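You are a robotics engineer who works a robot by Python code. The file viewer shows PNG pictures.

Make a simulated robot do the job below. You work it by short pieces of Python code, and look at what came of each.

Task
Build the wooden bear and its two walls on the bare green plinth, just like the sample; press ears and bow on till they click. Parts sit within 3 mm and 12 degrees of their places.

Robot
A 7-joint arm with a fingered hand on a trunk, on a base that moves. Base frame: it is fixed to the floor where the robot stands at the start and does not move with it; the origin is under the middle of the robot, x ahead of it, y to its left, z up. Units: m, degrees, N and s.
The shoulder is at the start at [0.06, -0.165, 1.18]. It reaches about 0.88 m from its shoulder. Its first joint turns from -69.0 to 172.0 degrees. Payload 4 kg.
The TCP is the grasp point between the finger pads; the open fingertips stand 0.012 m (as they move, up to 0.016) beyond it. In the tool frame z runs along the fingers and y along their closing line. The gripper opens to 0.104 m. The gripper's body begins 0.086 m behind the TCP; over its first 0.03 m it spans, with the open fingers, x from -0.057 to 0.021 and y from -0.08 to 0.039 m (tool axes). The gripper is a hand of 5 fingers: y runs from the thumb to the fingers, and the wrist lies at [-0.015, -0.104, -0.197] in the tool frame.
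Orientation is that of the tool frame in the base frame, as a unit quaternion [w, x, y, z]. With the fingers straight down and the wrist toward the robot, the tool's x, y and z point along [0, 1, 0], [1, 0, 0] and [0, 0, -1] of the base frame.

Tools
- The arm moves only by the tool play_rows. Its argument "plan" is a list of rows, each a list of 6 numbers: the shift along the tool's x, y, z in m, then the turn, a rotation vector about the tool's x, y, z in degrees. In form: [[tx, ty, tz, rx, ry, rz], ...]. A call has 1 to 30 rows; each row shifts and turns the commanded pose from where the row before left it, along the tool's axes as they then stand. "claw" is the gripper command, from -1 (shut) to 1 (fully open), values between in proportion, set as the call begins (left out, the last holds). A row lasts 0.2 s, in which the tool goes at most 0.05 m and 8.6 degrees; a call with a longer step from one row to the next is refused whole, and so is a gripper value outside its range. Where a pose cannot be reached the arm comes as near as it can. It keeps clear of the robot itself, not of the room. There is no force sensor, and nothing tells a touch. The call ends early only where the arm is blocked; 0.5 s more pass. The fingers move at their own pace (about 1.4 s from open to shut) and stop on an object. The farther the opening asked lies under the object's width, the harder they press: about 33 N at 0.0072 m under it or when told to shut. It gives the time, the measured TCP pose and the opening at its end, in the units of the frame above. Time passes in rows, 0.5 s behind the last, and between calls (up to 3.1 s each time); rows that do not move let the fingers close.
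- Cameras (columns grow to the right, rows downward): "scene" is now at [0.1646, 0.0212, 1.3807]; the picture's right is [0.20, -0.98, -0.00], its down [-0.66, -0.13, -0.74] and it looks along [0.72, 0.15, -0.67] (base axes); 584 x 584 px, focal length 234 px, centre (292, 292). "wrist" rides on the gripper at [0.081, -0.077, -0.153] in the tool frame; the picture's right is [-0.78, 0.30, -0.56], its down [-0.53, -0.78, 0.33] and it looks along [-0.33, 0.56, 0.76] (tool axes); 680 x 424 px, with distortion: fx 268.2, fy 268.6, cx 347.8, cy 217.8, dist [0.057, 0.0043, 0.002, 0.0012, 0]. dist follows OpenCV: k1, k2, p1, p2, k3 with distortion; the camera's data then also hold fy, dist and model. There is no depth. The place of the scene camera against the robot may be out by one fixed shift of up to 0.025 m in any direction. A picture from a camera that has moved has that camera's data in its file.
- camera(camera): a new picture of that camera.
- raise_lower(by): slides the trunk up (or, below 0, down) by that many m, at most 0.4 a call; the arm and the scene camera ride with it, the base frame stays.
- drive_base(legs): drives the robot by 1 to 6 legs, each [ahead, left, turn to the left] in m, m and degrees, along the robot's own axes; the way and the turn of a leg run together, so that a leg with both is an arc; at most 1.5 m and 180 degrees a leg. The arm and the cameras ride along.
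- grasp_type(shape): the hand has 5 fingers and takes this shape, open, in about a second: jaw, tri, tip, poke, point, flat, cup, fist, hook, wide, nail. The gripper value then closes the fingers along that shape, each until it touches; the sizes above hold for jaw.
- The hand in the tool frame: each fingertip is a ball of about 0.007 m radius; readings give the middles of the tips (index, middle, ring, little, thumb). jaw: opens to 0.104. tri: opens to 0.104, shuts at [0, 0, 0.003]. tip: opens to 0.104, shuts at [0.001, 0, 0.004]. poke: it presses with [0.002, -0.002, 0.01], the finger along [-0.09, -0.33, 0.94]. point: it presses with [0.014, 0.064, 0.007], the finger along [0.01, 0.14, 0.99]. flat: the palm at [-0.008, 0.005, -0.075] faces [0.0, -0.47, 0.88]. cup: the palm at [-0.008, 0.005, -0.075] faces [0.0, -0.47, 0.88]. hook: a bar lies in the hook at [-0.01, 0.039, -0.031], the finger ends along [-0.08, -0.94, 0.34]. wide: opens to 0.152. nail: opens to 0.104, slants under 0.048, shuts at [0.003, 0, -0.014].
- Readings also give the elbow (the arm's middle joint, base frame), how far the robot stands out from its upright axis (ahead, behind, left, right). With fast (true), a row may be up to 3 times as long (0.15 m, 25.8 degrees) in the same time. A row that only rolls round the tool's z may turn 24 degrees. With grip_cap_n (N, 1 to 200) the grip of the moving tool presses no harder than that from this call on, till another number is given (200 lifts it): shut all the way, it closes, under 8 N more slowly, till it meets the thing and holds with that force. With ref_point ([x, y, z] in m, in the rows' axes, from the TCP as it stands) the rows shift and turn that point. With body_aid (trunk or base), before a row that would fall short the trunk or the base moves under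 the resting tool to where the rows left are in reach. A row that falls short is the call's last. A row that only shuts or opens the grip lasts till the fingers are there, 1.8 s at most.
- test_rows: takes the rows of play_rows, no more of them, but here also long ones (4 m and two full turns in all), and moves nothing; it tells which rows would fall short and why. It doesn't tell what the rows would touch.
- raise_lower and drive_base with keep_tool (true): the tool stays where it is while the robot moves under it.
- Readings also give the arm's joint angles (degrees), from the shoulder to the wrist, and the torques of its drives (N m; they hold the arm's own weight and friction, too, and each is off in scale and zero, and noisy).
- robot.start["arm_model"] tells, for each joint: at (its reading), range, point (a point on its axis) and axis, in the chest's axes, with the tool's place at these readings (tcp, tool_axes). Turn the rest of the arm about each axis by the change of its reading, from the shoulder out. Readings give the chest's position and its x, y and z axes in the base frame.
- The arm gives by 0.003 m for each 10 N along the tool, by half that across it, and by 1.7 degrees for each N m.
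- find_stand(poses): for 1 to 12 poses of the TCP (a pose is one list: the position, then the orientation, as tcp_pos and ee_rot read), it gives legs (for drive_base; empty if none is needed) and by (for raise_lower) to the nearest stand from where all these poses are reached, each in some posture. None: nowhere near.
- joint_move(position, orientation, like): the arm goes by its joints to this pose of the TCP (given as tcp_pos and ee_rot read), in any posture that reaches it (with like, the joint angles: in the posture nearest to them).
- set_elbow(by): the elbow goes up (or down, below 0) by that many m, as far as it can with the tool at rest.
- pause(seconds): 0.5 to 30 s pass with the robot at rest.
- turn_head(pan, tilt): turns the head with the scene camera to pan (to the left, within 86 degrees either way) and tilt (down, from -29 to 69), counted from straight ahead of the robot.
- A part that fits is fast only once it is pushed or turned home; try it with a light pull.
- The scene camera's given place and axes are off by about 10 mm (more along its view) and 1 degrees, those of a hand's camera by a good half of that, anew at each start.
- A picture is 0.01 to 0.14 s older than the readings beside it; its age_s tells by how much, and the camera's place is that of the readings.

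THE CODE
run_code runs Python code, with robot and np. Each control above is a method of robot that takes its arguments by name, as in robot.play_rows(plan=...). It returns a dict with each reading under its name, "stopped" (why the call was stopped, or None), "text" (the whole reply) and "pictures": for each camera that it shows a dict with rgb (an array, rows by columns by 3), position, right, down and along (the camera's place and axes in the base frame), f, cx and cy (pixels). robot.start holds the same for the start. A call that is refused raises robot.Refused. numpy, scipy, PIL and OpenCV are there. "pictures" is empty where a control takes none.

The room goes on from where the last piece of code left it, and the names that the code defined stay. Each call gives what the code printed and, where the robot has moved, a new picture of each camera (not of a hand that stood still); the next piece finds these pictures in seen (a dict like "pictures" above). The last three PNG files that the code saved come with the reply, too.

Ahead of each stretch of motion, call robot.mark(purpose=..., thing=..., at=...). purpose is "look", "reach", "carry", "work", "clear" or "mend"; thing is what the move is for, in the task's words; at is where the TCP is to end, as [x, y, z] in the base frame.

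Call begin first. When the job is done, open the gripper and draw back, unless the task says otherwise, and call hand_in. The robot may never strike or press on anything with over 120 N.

Request:
begin()

```text
The code runs in /workdir/runs/start0.
t: 0.0
tcp_pos: [0.447, 0.0964, 1.1095]
ee_rot: [-0.001, 0.707, 0.707, 0.0]
width: 0.1036
shape: jaw
fingertips: [[0.0061, 0.058, 0.0027], [-0.011, 0.0582, 0.0041], [-0.0274, 0.0586, 0.0001], [-0.0428, 0.0571, -0.0198], [0.0003, -0.0595, 0.0016]]
joint angles: [93.1, 11.6, -69.3, 113.7, -117.6, 113.1, -89.8]
joint torques: [15.65, 0.4, 6.17, -0.61, -0.72, -0.11, 0.02]
elbow: [0.3956, -0.2162, 1.2042]
trunk travel left (down, up): [-0.675, 0.235]
robot x, y, heading: [0.0048, 0.0014, -0.2]
stands out: [0.523, 0.24, 0.24, 0.285]
chest position: [0.0027, -0.0016, 1.1808]
chest axes: [[1.0, 0.0, -0.0027], [0.0, 1.0, 0.001], [0.0027, -0.001, 1.0]]
head pan, tilt: [11.5, 42.2]
at 0 s; pictures: scene, wrist
```

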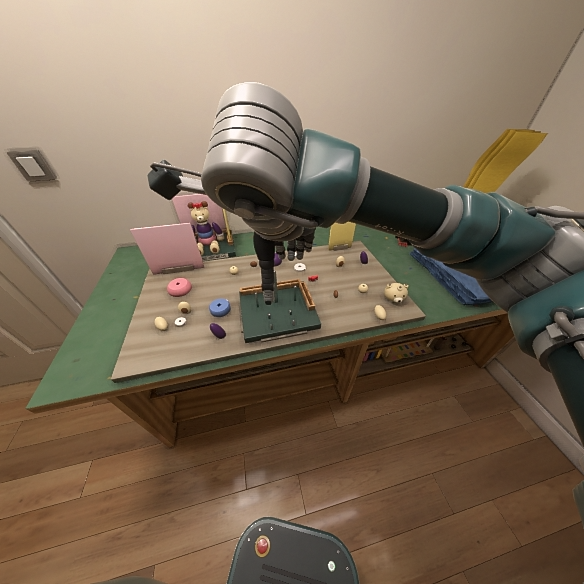

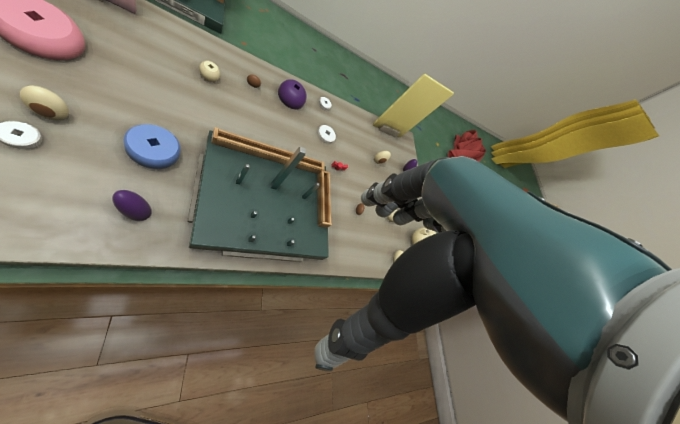

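```python
from PIL import Image
import cv2, os
print(os.getcwd())
S=robot.start
print({k:v for k,v in S.items() if k not in('pictures','text')})
for k,p in S['pictures'].items():
    print(k,{a:b for a,b in p.items() if a!='rgb'})
sc=S['pictures']['scene']['rgb']; wr=S['pictures']['wrist']['rgb']
def crop(im,x0,y0,x1,y1,s,name):
    c=im[y0:y1,x0:x1]
    c=cv2.resize(c,None,fx=s,fy=s,interpolation=cv2.INTER_CUBIC)
    Image.fromarray(c).save(name)
crop(sc,110,170,440,390,4,'a.png')
crop(wr,0,0,480,300,3,'b.png')
crop(sc,160,180,260,280,10,'c.png')
```

```text
/workdir/runs/start0
{'stopped': None, 't': 0.0, 'tcp_pos': [0.447, 0.0964, 1.1095], 'ee_rot': [-0.001, 0.707, 0.707, 0.0], 'width': 0.1036, 'shape': 'jaw', 'fingertips': [[0.0061, 0.058, 0.0027], [-0.011, 0.0582, 0.0041], [-0.0274, 0.0586, 0.0001], [-0.0428, 0.0571, -0.0198], [0.0003, -0.0595, 0.0016]], 'joint angles': [93.1, 11.6, -69.3, 113.7, -117.6, 113.1, -89.8], 'joint torques': [15.65, 0.4, 6.17, -0.61, -0.72, -0.11, 0.02], 'elbow': [0.3956, -0.2162, 1.2042], 'trunk travel left (down, up)': [-0.675, 0.235], 'robot x, y, heading': [0.0048, 0.0014, -0.2], 'stands out': [0.523, 0.24, 0.24, 0.285], 'chest position': [0.0027, -0.0016, 1.1808], 'chest axes': [[1.0, 0.0, -0.0027], [0.0, 1.0, 0.001], [0.0027, -0.001, 1.0]], 'head pan, tilt': [11.5, 42.2], 'arm_model': {'at': [93.1, 11.57, -69.32, 113.67, -117.6, 113.08, -89.82], 'range': [[-66.0, 170.0], [-23.0, 147.0], [-147.0, 147.0], [2.0, 144.0], [-164.0, 164.0], [-115.0, 115.0], [-172.0, 172.0]], 'point': [[0.0568, -0.0938, 0.0002], [0.0568, -0.1638, 0.0002], [0.1566, -0.1843, 0.0059], [0.3927, -0.2136, 0.0264], [0.3875, -0.1157, 0.0621], [0.3354, 0.0845, 0.1294], [0.3687, 0.0845, 0.0856]], 'axis': [[0.0, -1.0, 0.001], [0.0567, -0.001, -0.9984], [0.9781, -0.2005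, 0.0557], [-0.1238, -0.3451, 0.9304], [-0.2394, 0.9203, 0.3095], [-0.7961, -0.0036, -0.6052], [0.6052, -0.0008, -0.7961]], 'slides': [False, False, False, False, False, False, False], 'tcp': [0.4407, 0.0994, -0.0674], 'tool_axes': [[0.0001, 1.0, -0.0009], [1.0, -0.0001, 0.0042], [0.0042, -0.0009, -1.0]]}}
scene {'position': array([0.1646, 0.0212, 1.3807]), 'right': array([ 0.1999, -0.9798, -0.0015]), 'down': array([-0.6605, -0.1336, -0.7388]), 'along': array([ 0.7237,  0.1487, -0.6739]), 'f': 234.1, 'cx': 292.0, 'cy': 292.0, 'age_s': 0.02}
wrist {'position': array([0.3687, 0.1792, 1.2635]), 'right': array([ 0.2966, -0.7757,  0.5571]), 'down': array([-0.7773, -0.535 , -0.3311]), 'along': array([ 0.5549, -0.3349, -0.7616]), 'f': 268.2, 'cx': 347.8, 'cy': 217.8, 'fy': 268.6, 'dist': array([0.057 , 0.0043, 0.002 , 0.0012, 0.    ]), 'model': 'radial', 'age_s': 0.029}
at 0 s; pictures: a.png, b.png, c.png
```

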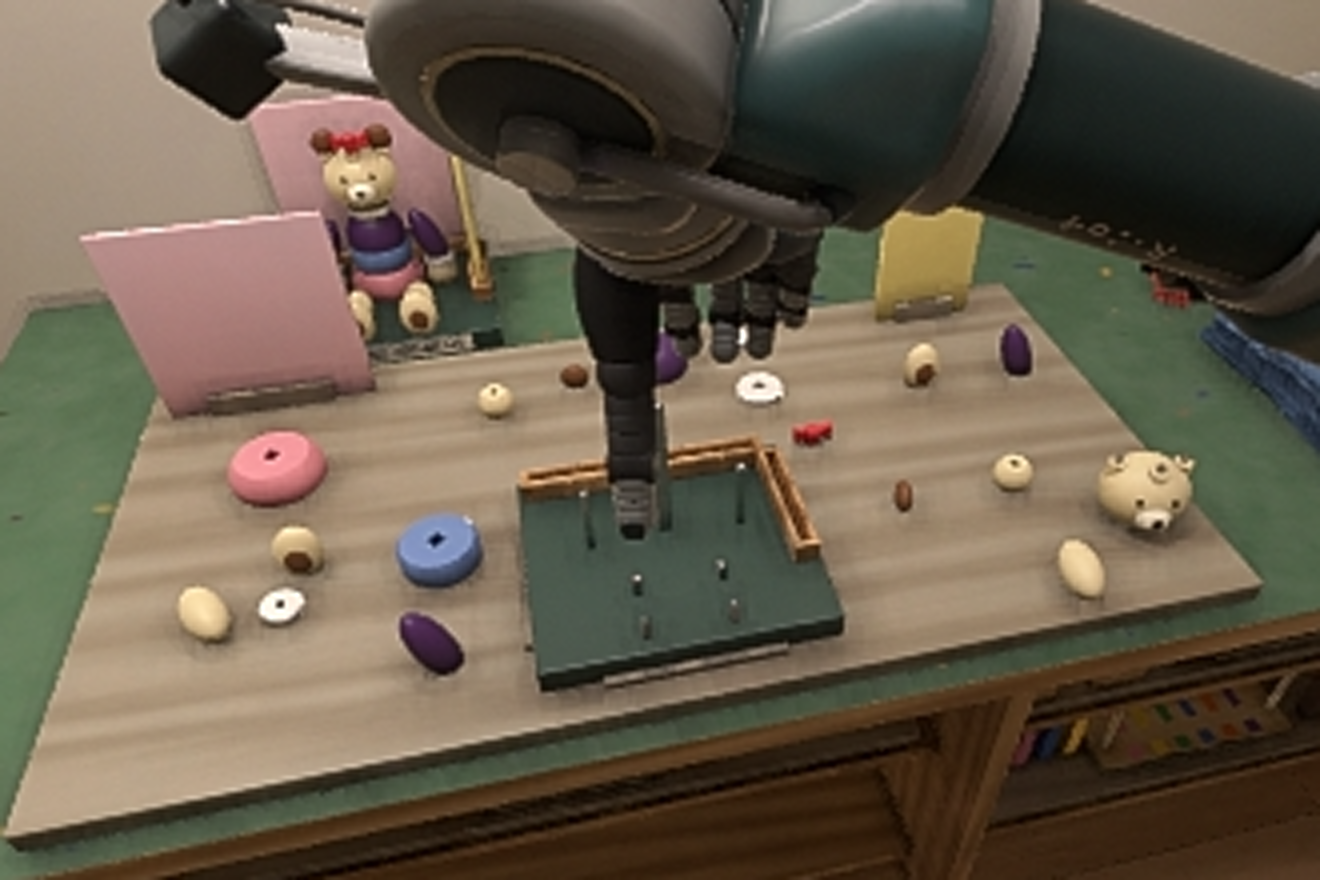

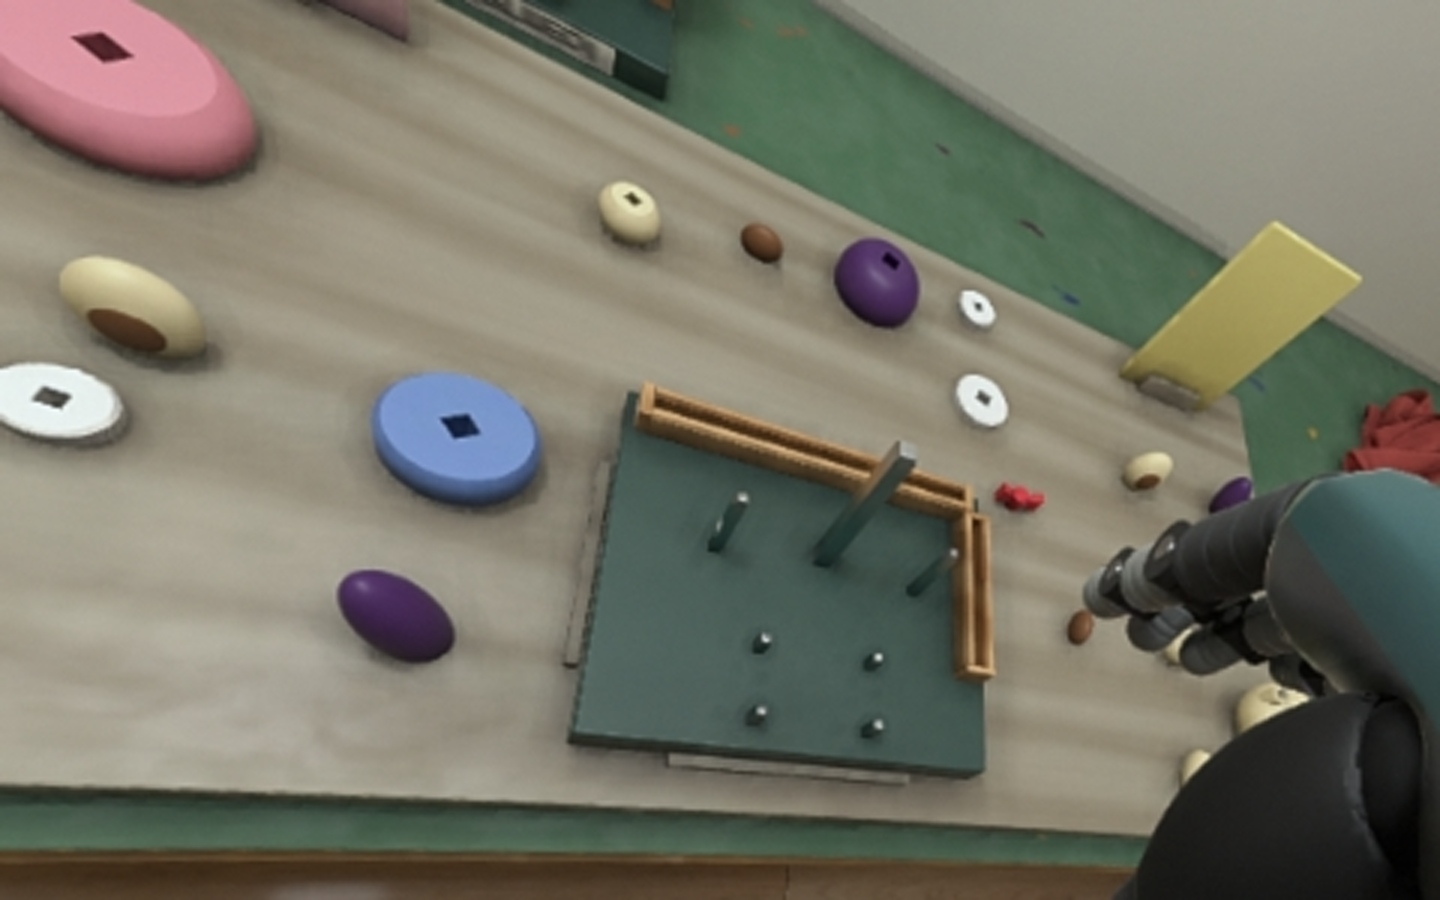

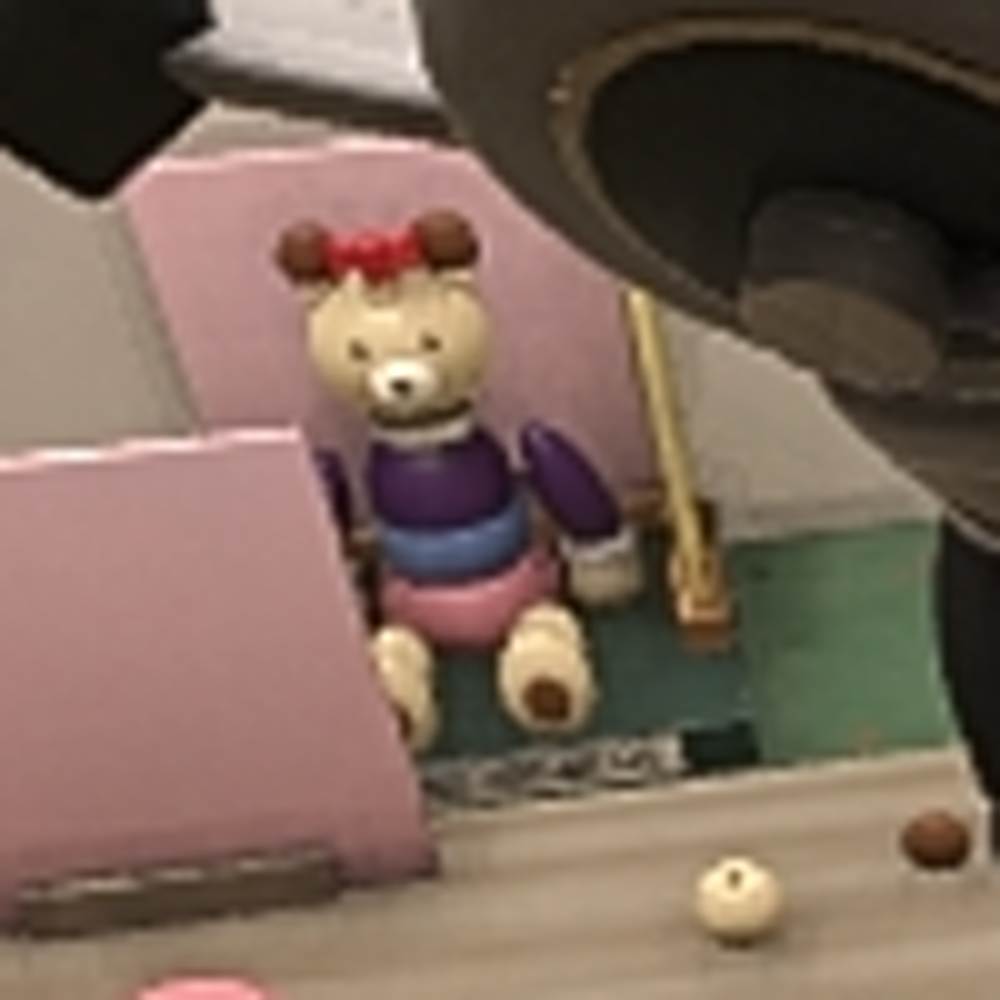

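```python
from scipy.spatial.transform import Rotation as Rot
from scipy.optimize import least_squares
def camKR(p):
    R=np.array([p['right'],p['down'],p['along']],float)
    U,_,Vt=np.linalg.svd(R); R=U@Vt
    K=np.array([[p['f'],0,p['cx']],[0,p.get('fy',p['f']),p['cy']],[0,0,1.]])
    d=np.array(p.get('dist',np.zeros(5)),float)
    return K,d,R,np.array(p['position'],float)
def ray(p,u,v):
    K,d,R,c=camKR(p)
    n=cv2.undistortPointsIter(np.array([[[u,v]]],float),K,d,None,None,(3,50,1e-9))[0,0]
    r=R.T@np.array([n[0],n[1],1.]); return c,r/np.linalg.norm(r)
def proj(p,X):
    K,d,R,c=camKR(p)
    X=np.atleast_2d(np.array(X,float))
    Y=(X-c)@R.T
    uv,_=cv2.projectPoints(Y,np.zeros(3),np.zeros(3),K,d)
    return uv[:,0,:]
def onz(p,u,v,z):
    c,r=ray(p,u,v); return c+r*(z-c[2])/r[2]
def tri(obs):
    A=np.zeros((3,3));b=np.zeros(3);rs=[]
    for p,u,v in obs:
        c,r=ray(p,u,v);M=np.eye(3)-np.outer(r,r);A+=M;b+=M@c;rs.append((c,M))
    X=np.linalg.solve(A,b)
    return X,[round(float(np.linalg.norm(M@(X-c))),4) for c,M in rs]
np.set_printoptions(precision=4,suppress=True,linewidth=150)
ps=S['pictures']['scene'];pw=S['pictures']['wrist']
def A_(x,y): return (110+(x+.5)/4-.5,170+(y+.5)/4-.5)
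def B_(x,y): return ((x+.5)/3-.5,(y+.5)/3-.5)
pairs={'pinkhole':((271,454),(102,47)),'bluehole':((436,540),(461,426)),'cuffL':((281,604),(51,398)),'armL':((431,643),(396,616)),
'handL':((495,391),(632,198)),'earL':((574,376),(761,243)),'collar':((760,385),(984,398)),'bow':((813,433),(1019,497)),'earR':((903,495),(1080,627)),
'footR':((922,364),(1148,471)),'plFL':((539,679),(570,733)),'plFR':((842,618),(984,768)),'post':((659,405),(905,450)),'pegBL':((637,579),(766,636)),'pegBR':((721,563),(877,656)),
'boardBR':((1003,285),(1238,397)),'ywBL':((877,320),(1121,375)),'pwR':((376,390),(408,41))}
for k,(a,b) in pairs.items():
    print(k,*tri([(ps,*A_(*a)),(pw,*B_(*b))]))
```

```text
pinkhole [0.5401 0.3787 1.0102] [0.006, 0.006]
bluehole [0.5216 0.2772 0.9736] [0.0001, 0.0001]
cuffL [0.4736 0.354  0.9519] [0.0051, 0.0051]
armL [0.4636 0.2581 0.9508] [0.0009, 0.0009]
handL [0.6277 0.2814 1.0041] [0.0058, 0.0058]
earL [0.6847 0.2492 0.9776] [0.0085, 0.0085]
collar [0.7512 0.123  0.9354] [0.0119, 0.0119]
bow [0.7129 0.075  0.9257] [0.0114, 0.0114]
earR [0.6655 0.0033 0.9176] [0.0115, 0.0115]
footR [ 0.8107 -0.0015  0.9281] [0.0147, 0.0147]
plFL [0.4612 0.1965 0.9343] [0.0018, 0.0018]
plFR [0.5454 0.0324 0.922 ] [0.0071, 0.0071]
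post [0.5821 0.1551 1.0401] [0.0096, 0.0096]
pegBL [0.5273 0.1575 0.9535] [0.0051, 0.0051]
pegBR [0.5518 0.1116 0.9489] [0.0074, 0.0074]
boardBR [ 1.0053 -0.0758  0.8983] [0.0149, 0.0149]
ywBL [0.8921 0.0402 0.9147] [0.0144, 0.0144]
pwR [0.5947 0.3393 1.0251] [0.0007, 0.0007]
at 0 s; pictures: none, as the robot has not moved
```

```python
def q2R(q): return Rot.from_quat([q[1],q[2],q[3],q[0]]).as_matrix()
def R2q(R):
    q=Rot.from_matrix(R).as_quat(); return [float(q[3]),float(q[0]),float(q[1]),float(q[2])]
def adj(p,e):
    K,d,R,c=camKR(p)
    R2=Rot.from_rotvec(e[3:]).as_matrix()@R
    q=dict(p); q['right'],q['down'],q['along']=R2; q['position']=c+R.T@e[:3]; return q
names=list(pairs)
X0=np.array([onz(pw,*B_(*pairs[k][1]),0.93) for k in names])
Rt=q2R(S['ee_rot']);pt=np.array(S['tcp_pos'])
tips=np.array(S['fingertips'])@Rt.T+pt
print(proj(ps,tips),proj(pw,tips))
def res(x):
    a=adj(ps,x[:6]);b=adj(pw,x[6:12]);X=x[12:].reshape(-1,3)
    r=[x[:3]/0.015,x[3:6]/0.017,x[6:9]/0.005,x[9:12]/0.01]
    r.append((proj(a,X)-np.array([A_(*pairs[k][0]) for k in names])).ravel()/0.5)
    r.append((proj(b,X)-np.array([B_(*pairs[k][1]) for k in names])).ravel()/0.5)
    z=dict(zip(names,X[:,2]))
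    r.append(np.array([z['plFL']-z['plFR'],z['pegBL']-z['pegBR'],z['boardBR']-z['ywBL'],z['pwR']-z['ywBL'],z['cuffL']-z['collar']])/0.002)
    r.append((proj(a,tips[[4,1]])-np.array([A_(633,522),A_(724,347)])).ravel()/1.)
    r.append((proj(b,tips[[4,0]])-np.array([(325,358),(369,198)])).ravel()/2.)
    return np.concatenate(r)
o=least_squares(res,np.r_[np.zeros(12),X0.ravel()],x_scale=0.01)
print(o.x[:12],o.cost)
for k,X in zip(names,o.x[12:].reshape(-1,3)): print(k,X)
print(o.fun[-13:])
ps0=adj(ps,o.x[:6])
zb=o.x[12:].reshape(-1,3)[names.index('ywBL'),2]
for k,a in {'boardFL':(6,836),'boardFR':(1262,583),'pwL':(174,417),'samplFR':(503,345),'head':(1145,520),'legR':(1082,590),'legL':(205,635)}.items(): print(k,onz(ps0,*A_(*a),zb))
```

```text
[[286.0813 274.4134]
 [294.9646 276.0556]
 [303.6525 275.3363]
 [312.3614 268.1763]
 [272.9424 321.0198]] [[363.0832 201.9729]
 [377.404  213.6266]
 [394.6804 222.0312]
 [424.9357 225.7453]
 [318.0981 359.5165]]
[ 0.0049  0.0269  0.0065  0.0168 -0.0065 -0.0053 -0.0034  0.0023  0.0035  0.0021  0.0053 -0.0001] 8.356404144683104
pinkhole [0.6378 0.484  0.8617]
bluehole [0.5764 0.3157 0.8591]
cuffL [0.508  0.4063 0.8454]
armL [0.4881 0.281  0.858 ]
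handL [0.7616 0.3452 0.8516]
earL [0.8061 0.2868 0.8447]
collar [0.8243 0.1179 0.8452]
bow [0.769  0.0621 0.8431]
earR [ 0.7022 -0.0173  0.8462]
footR [ 0.8691 -0.0234  0.8542]
plFL [0.4782 0.2038 0.8532]
plFR [0.5662 0.015  0.8538]
post [0.6297 0.1559 0.9663]
pegBL [0.5583 0.1582 0.8708]
pegBR [0.5824 0.1042 0.8711]
boardBR [ 1.0752 -0.1039  0.8275]
ywBL [0.9769 0.0213 0.8279]
pwR [0.7737 0.4689 0.8278]
[-0.3166 -0.1415 -0.2013 -0.0404  0.0918 -0.0439 -0.3557  0.0443  0.978  -0.0009 -0.1253 -0.0189  0.1555]
boardFL [0.3277 0.4844 0.8279]
boardFR [ 0.6784 -0.2863  0.8279]
pwL [0.7004 0.629  0.8279]
samplFR [0.8632 0.3802 0.8279]
head [ 0.7306 -0.2092  0.8279]
legR [ 0.6458 -0.1545  0.8279]
legL [0.4846 0.4569 0.8279]
at 0 s; pictures: none, as the robot has not moved
```

```python
AM=S['arm_model']
ax=np.array(AM['axis']);ax/=np.linalg.norm(ax,axis=1)[:,None];pts=np.array(AM['point']);q0=np.array(AM['at']);rng=np.array(AM['range'])
T0=np.eye(4);T0[:3,:3]=np.array(AM['tool_axes']).T;T0[:3,3]=AM['tcp']
def rod(a,t):
    K=np.array([[0,-a[2],a[1]],[a[2],0,-a[0]],[-a[1],a[0],0]]);return np.eye(3)+np.sin(t)*K+(1-np.cos(t))*K@K
def fk(q,full=False):
    T=np.eye(4);P=[];A=[]
    for i in range(7):
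        P.append(T[:3,:3]@pts[i]+T[:3,3]);A.append(T[:3,:3]@ax[i])
        R=rod(ax[i],np.radians(q[i]-q0[i]));M=np.eye(4);M[:3,:3]=R;M[:3,3]=pts[i]-R@pts[i];T=T@M
    T=T@T0
    return (T,np.array(P),np.array(A)) if full else T
def ik(p,R,q,n=60):
    q=np.array(q,float);mid=rng.mean(1);hw=(rng[:,1]-rng[:,0])/2
    for it in range(n):
        T,P,A=fk(q,True)
        e=np.r_[p-T[:3,3],0.2*Rot.from_matrix(R@T[:3,:3].T).as_rotvec()]
        if np.linalg.norm(e)<3e-4 and it>8: break
        J=np.r_[np.cross(A,T[:3,3]-P).T,0.2*A.T]
        s=(q-mid)/hw
        W=np.diag(np.clip(1.02-s**8,0.02,1))
        Ji=W@J.T@np.linalg.inv(J@W@J.T+1e-4*np.eye(6))
        dq=Ji@e+(np.eye(7)-Ji@J)@(-0.1*s**5)*(it<n-10)
        dq*=min(1,0.3/np.abs(dq).max())
        q=np.clip(q+np.degrees(dq),rng[:,0]+1,rng[:,1]-1)
    return q,np.linalg.norm(e)
def Rz(a): return Rot.from_euler('z',a,degrees=True).as_matrix()
Rdown=np.array([[0,1,0],[1,0,0],[0,0,-1.]]).T
def Rd(yaw): return Rz(yaw)@Rdown
TH=25.
U=Rz(TH)
locs={'post':(0.63,0.156,0.95),'peg':(0.56,0.10,0.87),'pink':(0.638,0.484,0.85),'legL':(0.485,0.457,0.85),'earL':(0.806,0.287,0.845),'cuff':(0.92,0.16,0.84),'armR':(0.93,-0.10,0.85),'head':(0.71,-0.20,0.86),'legR':(0.64,-0.15,0.85),'pwall':(0.737,0.55,1.0),'ywall':(1.0,-0.02,0.98)}
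for k,v in locs.items(): print(k,U.T@np.array(v))
import time
def table(bu,bv,head,cz):
    b=U@np.array([bu,bv,cz]);Rb=Rz(head)
    for k,v in locs.items():
        s=''
        for yaw in range(-90,136,15):
            q,e=ik(Rb.T@(np.array(v)-b),Rb.T@Rd(TH+yaw),[60,20,-40,80,-100,70,-90])
            s+='#' if e<1e-3 else '.'
        print('%6s'%k,s)
t=time.time()
for a in [(0.15,0.0,25,1.18),(0.15,0.0,25,1.28),(0.18,0.03,25,1.22)]:
    print(a,'yaw -90..135');table(*a)
print(time.time()-t)
print(onz(ps0,270,517,0.25),onz(ps0,270,517,0.15),onz(ps0,*A_(600,760),0.815))
```

```text
post [ 0.6369 -0.1249  0.95  ]
peg [ 0.5498 -0.146   0.87  ]
pink [0.7828 0.169  0.85  ]
legL [0.6327 0.2092 0.85  ]
earL [ 0.8518 -0.0805  0.845 ]
cuff [ 0.9014 -0.2438  0.84  ]
armR [ 0.8006 -0.4837  0.85  ]
head [ 0.559  -0.4813  0.86  ]
legR [ 0.5166 -0.4064  0.85  ]
pwall [0.9004 0.187  1.    ]
ywall [ 0.8979 -0.4407  0.98  ]
(0.15, 0.0, 25, 1.18) yaw -90..135
  post ##########......
   peg ##########......
  pink ....######......
  legL ...########.....
  earL .########.......
  cuff ..#####.........
  armR ######..........
  head #######.........
  legR ########........
 pwall ................
 ywall ..####..........
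(0.15, 0.0, 25, 1.28) yaw -90..135
  post ##########......
   peg ######.####.....
  pink ....######......
  legL ...########.....
  earL ..######........
  cuff ...####.........
  armR ######..........
  head ########........
  legR ###...###.......
 pwall ................
 ywall ...##...........
(0.18, 0.03, 25, 1.22) yaw -90..135
  post ##########......
   peg ##########......
  pink ..########......
  legL .###########....
  earL #########.......
  cuff .######.........
  armR ######..........
  head #######.........
  legR ########........
 pwall .....####.......
 ywall .#####..........
9.498616218566895
[0.1911 0.0989 0.25  ] [0.1946 0.1066 0.15  ] [0.4502 0.1576 0.815 ]
at 0 s; pictures: none, as the robot has not moved
```

```python
views=[]
def store(r,tag,pics=None):
    for cam,p in (pics or r['pictures']).items():
        views.append(dict(tag=tag,cam=cam,p=p,r={k:v for k,v in r.items() if k not in('pictures','text')}))
        print('view',len(views)-1,tag,cam)
store(S,'start')
robot.mark(purpose='reach',thing='stand at the table in reach of the bear parts',at=[0.51,0.38,1.16])
r=robot.drive_base(legs=[[0.166,0.068,25.2]])
print(r['text']); print(r['pictures'].keys())
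r=robot.raise_lower(by=0.05)
print(r['text'])
def snap(tag,cams=('wrist','scene')):
    out=None
    for c in cams:
        rr=robot.camera(camera=c); store(rr,tag); out=out or rr
    return out
rr=snap('stand'); print(rr['text'])
```

```text
view 0 start scene
view 1 start wrist
t: 2.2
tcp_pos: [0.5077, 0.3849, 1.1102]
ee_rot: [-0.002, 0.531, 0.848, 0.0]
width: 0.1036
shape: jaw
fingertips: [[0.0061, 0.058, 0.0027], [-0.011, 0.0582, 0.0041], [-0.0274, 0.0586, 0.0001], [-0.0428, 0.0571, -0.0198], [0.0003, -0.0595, 0.0016]]
joint angles: [93.0, 11.7, -69.3, 113.6, -117.6, 113.0, -89.9]
joint torques: [15.88, -0.06, 6.41, -0.22, -0.69, -0.02, 0.06]
elbow: [0.5995, 0.0821, 1.2037]
trunk travel left (down, up): [-0.675, 0.235]
robot x, y, heading: [0.1482, 0.1027, 26.0]
stands out: [0.523, 0.24, 0.24, 0.285]
chest position: [0.1514, 0.1042, 1.1798]
chest axes: [[0.8999, 0.4361, -0.003], [-0.4361, 0.8999, 0.0009], [0.0031, 0.0005, 1.0]]
head pan, tilt: [11.5, 42.2]
dict_keys([])
t: 3.4
tcp_pos: [0.5085, 0.3862, 1.1599]
ee_rot: [-0.001, 0.53, 0.848, 0.001]
width: 0.1036
shape: jaw
fingertips: [[0.0061, 0.058, 0.0027], [-0.011, 0.0582, 0.0041], [-0.0274, 0.0586, 0.0001], [-0.0428, 0.0571, -0.0198], [0.0003, -0.0595, 0.0016]]
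joint angles: [92.5, 11.7, -69.3, 113.9, -118.1, 113.1, -89.8]
joint torques: [16.08, 0.43, 6.43, -0.79, -0.63, -0.03, -0.04]
elbow: [0.5988, 0.0842, 1.2563]
trunk travel left (down, up): [-0.725, 0.185]
robot x, y, heading: [0.1485, 0.1029, 26.0]
stands out: [0.523, 0.24, 0.24, 0.285]
chest position: [0.1514, 0.1047, 1.2319]
chest axes: [[0.8998, 0.4363, -0.0027], [-0.4363, 0.8998, 0.001], [0.0029, 0.0003, 1.0]]
head pan, tilt: [11.5, 42.2]
view 2 stand wrist
view 3 stand scene
taken
at 3 s; pictures: scene, wrist
```

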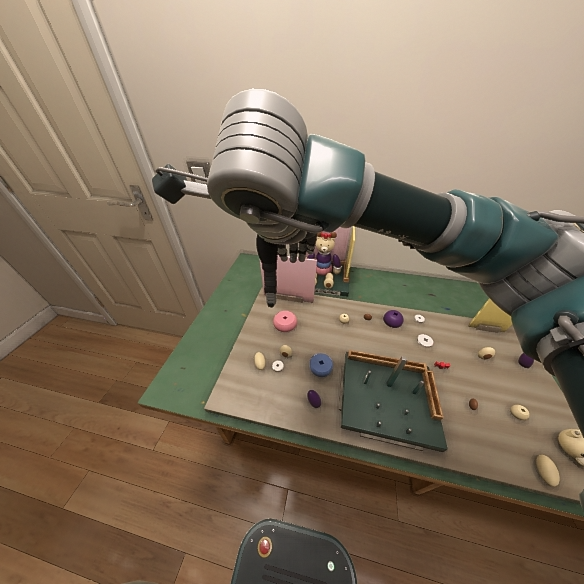

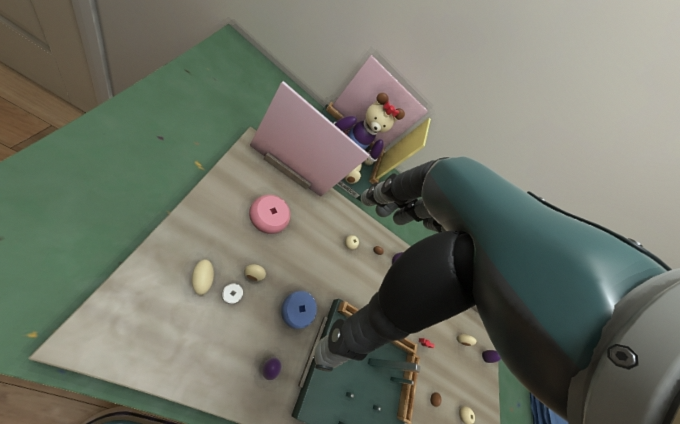

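```python
from scipy.spatial.transform import Slerp
from scipy.interpolate import PchipInterpolator
print(rr.keys())
ST={'r':r}
CMD={'p':np.array(r['tcp_pos']),'R':q2R(r['ee_rot'])}
def W(u,v=None,z=None):
    return U@(np.array(u,float) if v is None else np.array([u,v,z],float))
def Tf(p): return np.array(p,float)@U
def Rt_(yaw,pitch=0,roll=0):
    # tool orientation in base frame; yaw relative to table; pitch>0: fingers lean forward; roll>0 fingers lean to tool +x
    return Rd(TH+yaw)@Rot.from_euler('x',-pitch,degrees=True).as_matrix()@Rot.from_euler('y',roll,degrees=True).as_matrix()
def path(wps,step=0.04,astep=7.5,ease=True,p0=None,R0=None):
    P=[CMD['p'] if p0 is None else p0]+[np.array(w[0],float) for w in wps]; Rs=[CMD['R'] if R0 is None else R0]+[w[1] for w in wps]
    s=[0]
    for i in range(1,len(P)):
        a=np.degrees(Rot.from_matrix(Rs[i-1].T@Rs[i]).magnitude())
        s.append(s[-1]+max(np.linalg.norm(P[i]-P[i-1])/step,a/astep,1e-3))
    s=np.array(s)
    f=PchipInterpolator(s,np.array(P)) if len(P)>2 else (lambda t:P[0]+np.outer(t/s[-1],P[1]-P[0]))
    sl=Slerp(s,Rot.from_matrix(np.array(Rs)))
    tt=np.linspace(0,s[-1],600);pp=f(tt);rr_=sl(tt)
    dl=np.maximum(np.linalg.norm(np.diff(pp,axis=0),axis=1)/step,np.degrees((rr_[:-1].inv()*rr_[1:]).magnitude())/astep)+1e-9
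    L=np.r_[0,np.cumsum(dl)]
    n=max(1,int(np.ceil(L[-1]+(1 if ease and L[-1]>1.5 else 0))))
    w=np.ones(n)
    if ease and n>2: w[0]=w[-1]=0.5
    t=np.interp(np.cumsum(w)/w.sum()*L[-1],L,tt)
    return list(zip(f(t),sl(np.clip(t,0,s[-1])).as_matrix()))
def torows(poses):
    p,R=CMD['p'],CMD['R'];rows=[]
    for pn,Rn in poses:
        rows.append([float(x) for x in np.r_[R.T@(pn-p),np.degrees(Rot.from_matrix(R.T@Rn).as_rotvec())]]);p,R=pn,Rn
    return rows
def ypr(R):
    M=Rd(TH).T@R
    e=Rot.from_matrix(M).as_euler('ZXY',degrees=True); return np.array([-e[0],-e[1],e[2]])
def report(r):
    p=np.array(r['tcp_pos']);R=q2R(r['ee_rot'])
    print('t',r['t'],'stopped',r['stopped'],'| tcp(table)',Tf(p),'ypr',ypr(R).round(2),'| meas-cmd mm',(Tf(p-CMD['p'])*1000).round(1),'deg',np.degrees(Tf(Rot.from_matrix(R@CMD['R'].T).as_rotvec())).round(2),'| w',r['width'],'q',r['joint angles'])
def play(poses,tag=None,**kw):
    out=None
    for i in range(0,len(poses),30):
        ch=poses[i:i+30]
        r=robot.play_rows(plan=torows(ch),**kw)
        CMD['p'],CMD['R']=ch[-1];ST['r']=r;report(r)
        if r['stopped']:
            print(r['text']);CMD['p'],CMD['R']=np.array(r['tcp_pos']),q2R(r['ee_rot']);break
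    if tag: shot(tag)
    return r
def shot(tag,cams=('wrist','scene')):
    for c in cams:
        rr=robot.camera(camera=c); store(ST['r'],tag,rr['pictures'])
def test(poses):
    r=robot.test_rows(plan=torows(poses[:30]));print(r['text']);return r
views[2]['r']=views[3]['r']={k:v for k,v in r.items() if k not in('pictures','text')}
print(ypr(Rt_(10,35,5)),Tf(Rt_(0,35)[:,2]))
L1=path([(W(0.945,-0.11,0.99),Rt_(8,35))])
print(len(L1));t_=test(L1)
```

```text
dict_keys(['stopped', 'text', 'taken', 'pictures'])
[10. 35.  5.] [ 0.5736  0.     -0.8192]
12
would fall short: row 11, 12 (row 11: joint 5 at its end (1 is at the shoulder); short by 0.035 m and 3.0 degrees; another posture of the arm reaches the last pose; with body_aid the robot looks for a place from which the rows are in reach)
fingertips at the last pose, as now bent (base frame): [[0.939, 0.33, 1.021], [0.949, 0.316, 1.02], [0.956, 0.301, 1.024], [0.954, 0.281, 1.038], [0.861, 0.272, 0.955]]
at 3 s; pictures: scene, wrist
```

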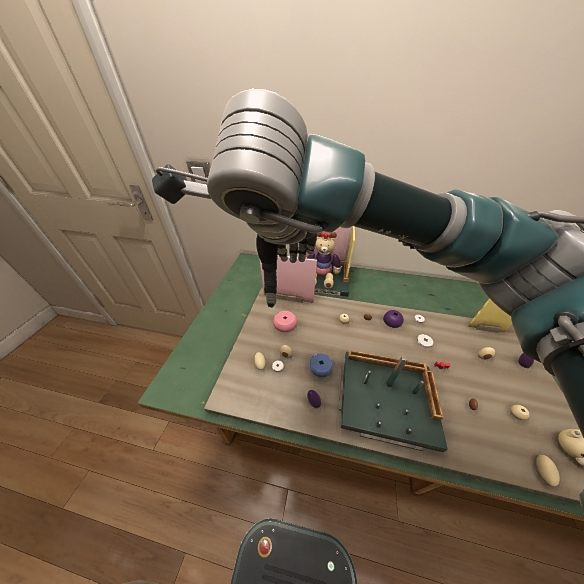

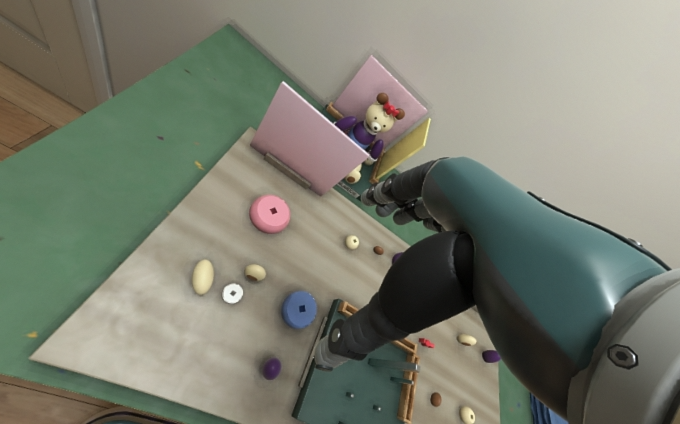

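```python
def simcam(p,R):
    w=views[2];Rt=q2R(w['r']['ee_rot']);pt=np.array(w['r']['tcp_pos']);q=dict(w['p'])
    for k in('right','down','along'): q[k]=R@Rt.T@w['p'][k]
    q['position']=p+R@Rt.T@(w['p']['position']-pt);return q
for pos,yaw,pit in [((0.92,-0.11,0.97),10,22),((0.92,-0.11,0.97),20,20),((0.92,-0.10,0.96),0,25)]:
    L1=path([(W(pos),Rt_(yaw,pit))]);test(L1)
    c=simcam(*L1[-1]);print(Tf(c['position']),proj(c,[W(1.06,0.085,1.02),W(1.0,0.085,0.84),W(1.05,0.15,0.85)]))
```

```text
every row is in reach
fingertips at the last pose, as now bent (base frame): [[0.919, 0.324, 0.989], [0.93, 0.311, 0.988], [0.939, 0.296, 0.992], [0.94, 0.278, 1.009], [0.833, 0.257, 0.946]]
[ 0.7785 -0.0521  1.0831] [[248.6716   1.0071]
 [140.5064 167.5466]
 [125.2987 105.5816]]
every row is in reach
fingertips at the last pose, as now bent (base frame): [[0.913, 0.331, 0.987], [0.926, 0.32, 0.986], [0.937, 0.307, 0.99], [0.941, 0.29, 1.007], [0.839, 0.249, 0.948]]
[ 0.7744 -0.0761  1.0876] [[291.3383  23.1885]
 [183.3354 163.1975]
 [181.239  111.0761]]
every row is in reach
fingertips at the last pose, as now bent (base frame): [[0.92, 0.325, 0.982], [0.928, 0.31, 0.981], [0.934, 0.294, 0.985], [0.931, 0.276, 1.001], [0.826, 0.275, 0.933]]
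[ 0.785  -0.0184  1.0662] [[214.9902 -24.2335]
 [102.2637 177.9495]
 [ 64.7533 103.3559]]
at 3 s; pictures: scene, wrist
```

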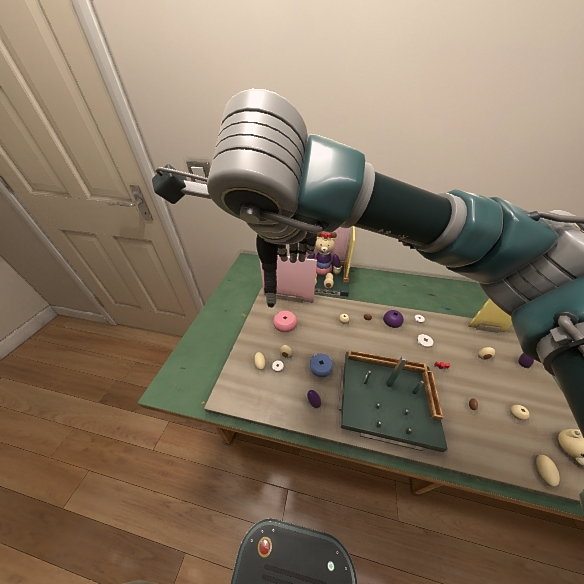

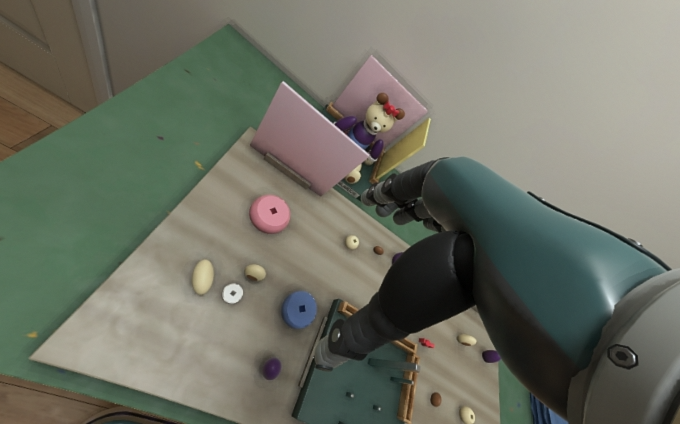

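```python
L1=path([(W(0.915,-0.10,0.975),Rt_(16,23))]);t_=test(L1)
if 'every row' in t_['text']:
    robot.mark(purpose='look',thing='the sample bear',at=list(L1[-1][0]))
    r=play(L1)
    r=robot.turn_head(pan=-15,tilt=54);ST['r']=r;report(r)
    shot('sample')
    crop(views[-2]['p']['rgb'],90,0,370,240,5,'a.png')
    crop(views[-1]['p']['rgb'],80,100,500,420,3,'b.png')
```

```text
every row is in reach
fingertips at the last pose, as now bent (base frame): [[0.906, 0.335, 0.995], [0.918, 0.323, 0.994], [0.928, 0.309, 0.998], [0.931, 0.292, 1.015], [0.828, 0.26, 0.95]]
t 7.0 stopped None | tcp(table) [ 0.9143 -0.1001  0.9762] ypr [15.64 22.87  0.23] | meas-cmd mm [-0.7 -0.1  1.2] deg [ 0.17  0.18 -0.27] | w 0.1036 q [77.4, 43.9, -89.7, 83.3, -143.5, 31.2, -125.9]
t 8.3 stopped None | tcp(table) [ 0.9143 -0.1001  0.9763] ypr [15.64 22.87  0.23] | meas-cmd mm [-0.7 -0.1  1.3] deg [ 0.17  0.18 -0.27] | w 0.1036 q [77.4, 43.9, -89.8, 83.3, -143.4, 31.2, -125.9]
view 4 sample wrist
view 5 sample scene
at 8 s; pictures: scene, wrist, a.png, b.png
```

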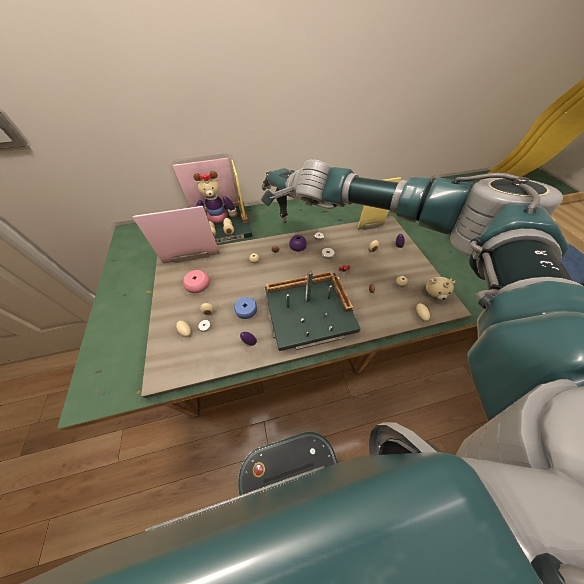

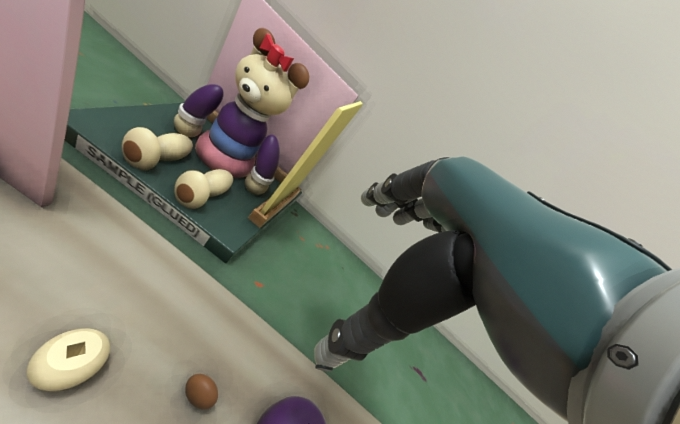

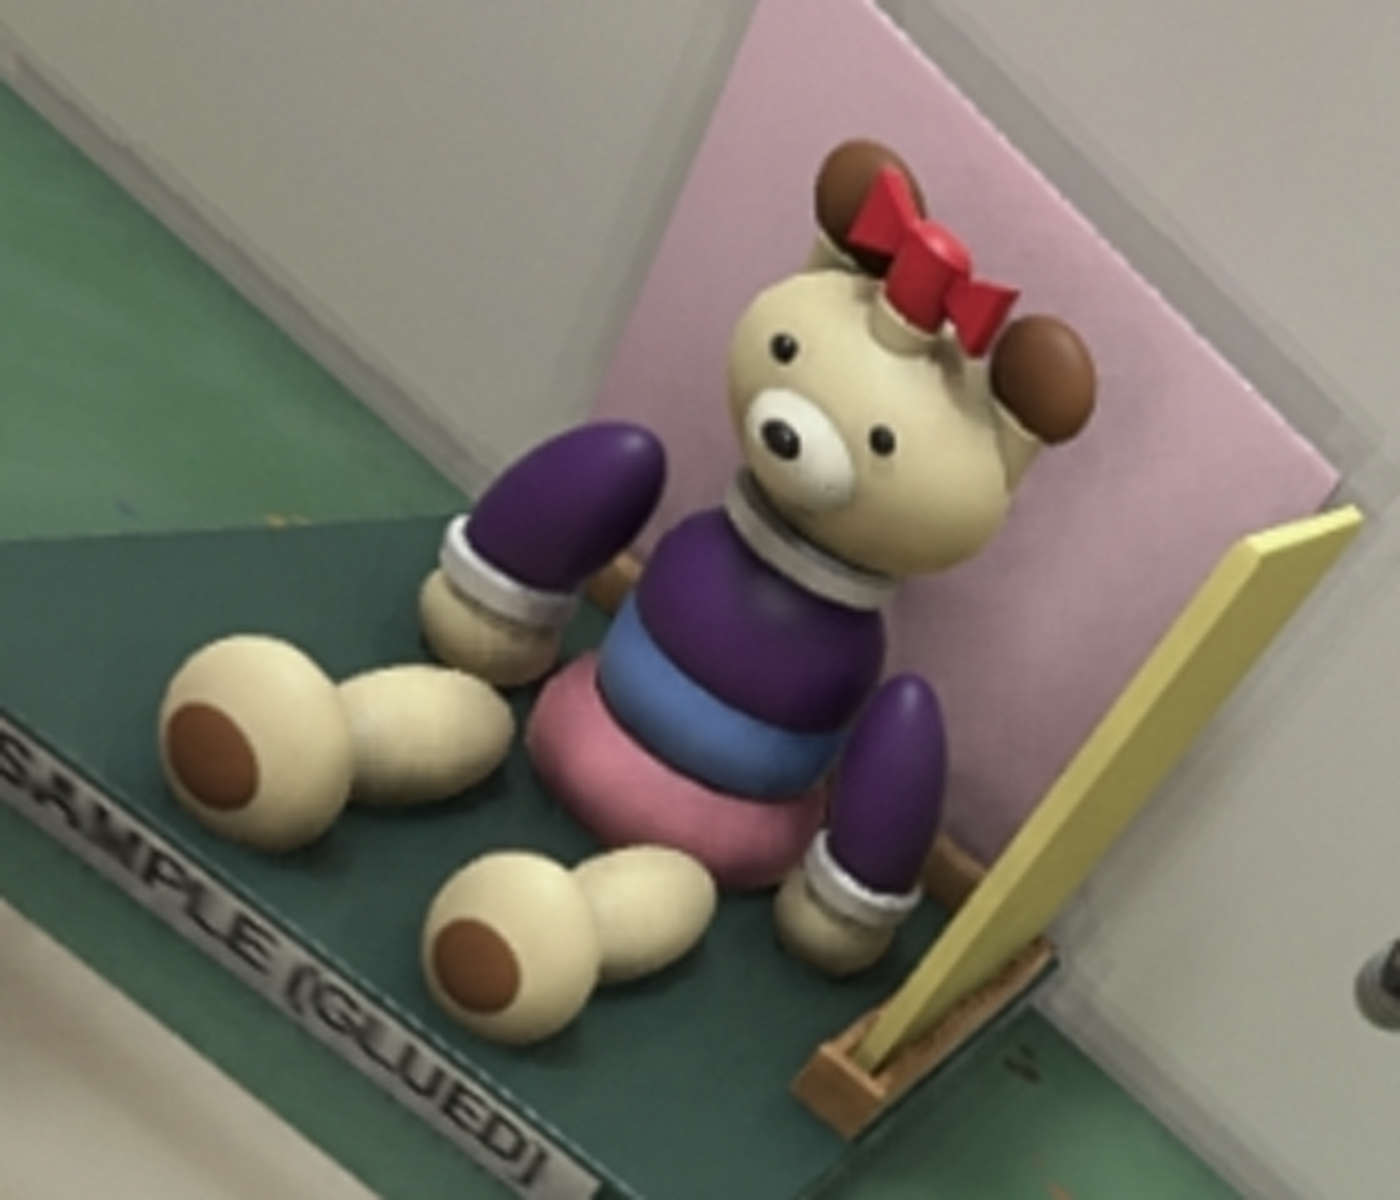

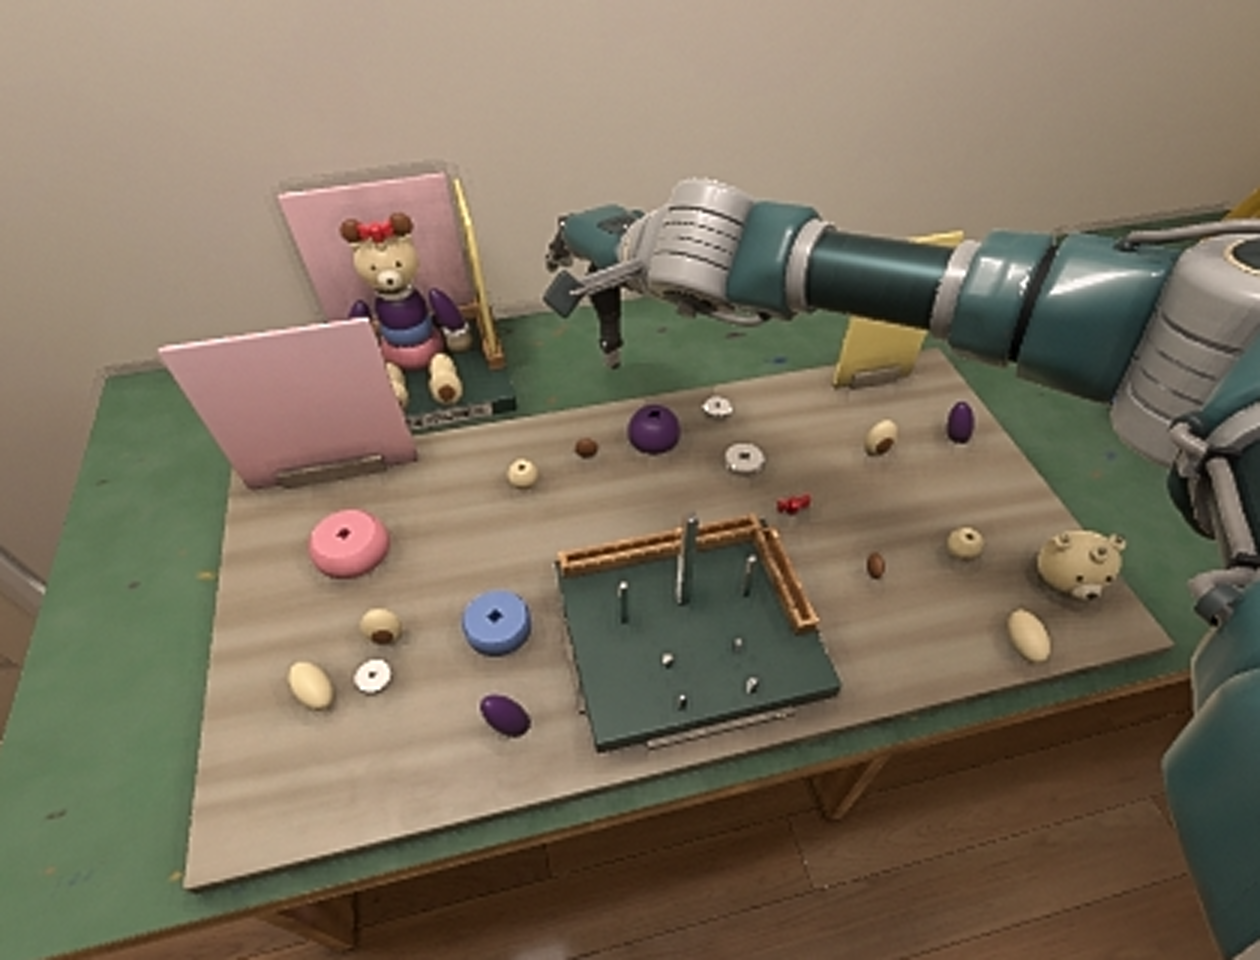

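```python
L=path([(W(0.76,-0.26,1.0),Rt_(5,8)),(W(0.63,-0.27,0.94),Rt_(0,0))]);t_=test(L)
if 'every row' in t_['text']:
    robot.mark(purpose='look',thing='pegs of the green plinth',at=list(L[-1][0]))
    r=play(L)
    r=robot.grasp_type(shape='tri');ST['r']=r;report(r);print(r['fingertips'])
    shot('plinth')
    crop(views[-2]['p']['rgb'],0,60,340,400,4,'a.png')
```

```text
every row is in reach
fingertips at the last pose, as now bent (base frame): [[0.732, 0.051, 0.938], [0.74, 0.036, 0.937], [0.747, 0.02, 0.941], [0.751, 0.006, 0.96], [0.628, -0.004, 0.939]]
t 11.0 stopped None | tcp(table) [ 0.6252 -0.268   0.9414] ypr [ 0.   -0.13 -0.22] | meas-cmd mm [-4.8  2.   1.4] deg [-0.22  0.13  0.  ] | w 0.1036 q [76.9, 87.9, -95.0, 127.7, -132.9, 51.5, -123.7]
t 11.9 stopped None | tcp(table) [ 0.6255 -0.2679  0.9418] ypr [ 0.16 -0.04 -0.16] | meas-cmd mm [-4.5  2.1  1.8] deg [-0.16  0.04  0.16] | w 0.1021 q [76.9, 87.9, -94.9, 127.6, -132.8, 51.5, -123.8]
[[0.0084, 0.0582, 0.0025], [-0.0091, 0.0593, 0.0043], [-0.025, -0.0073, -0.0523], [-0.037, -0.0086, -0.0564], [0.0003, -0.0595, 0.0016]]
view 6 plinth wrist
view 7 plinth scene
at 12 s; pictures: scene, wrist, a.png
```

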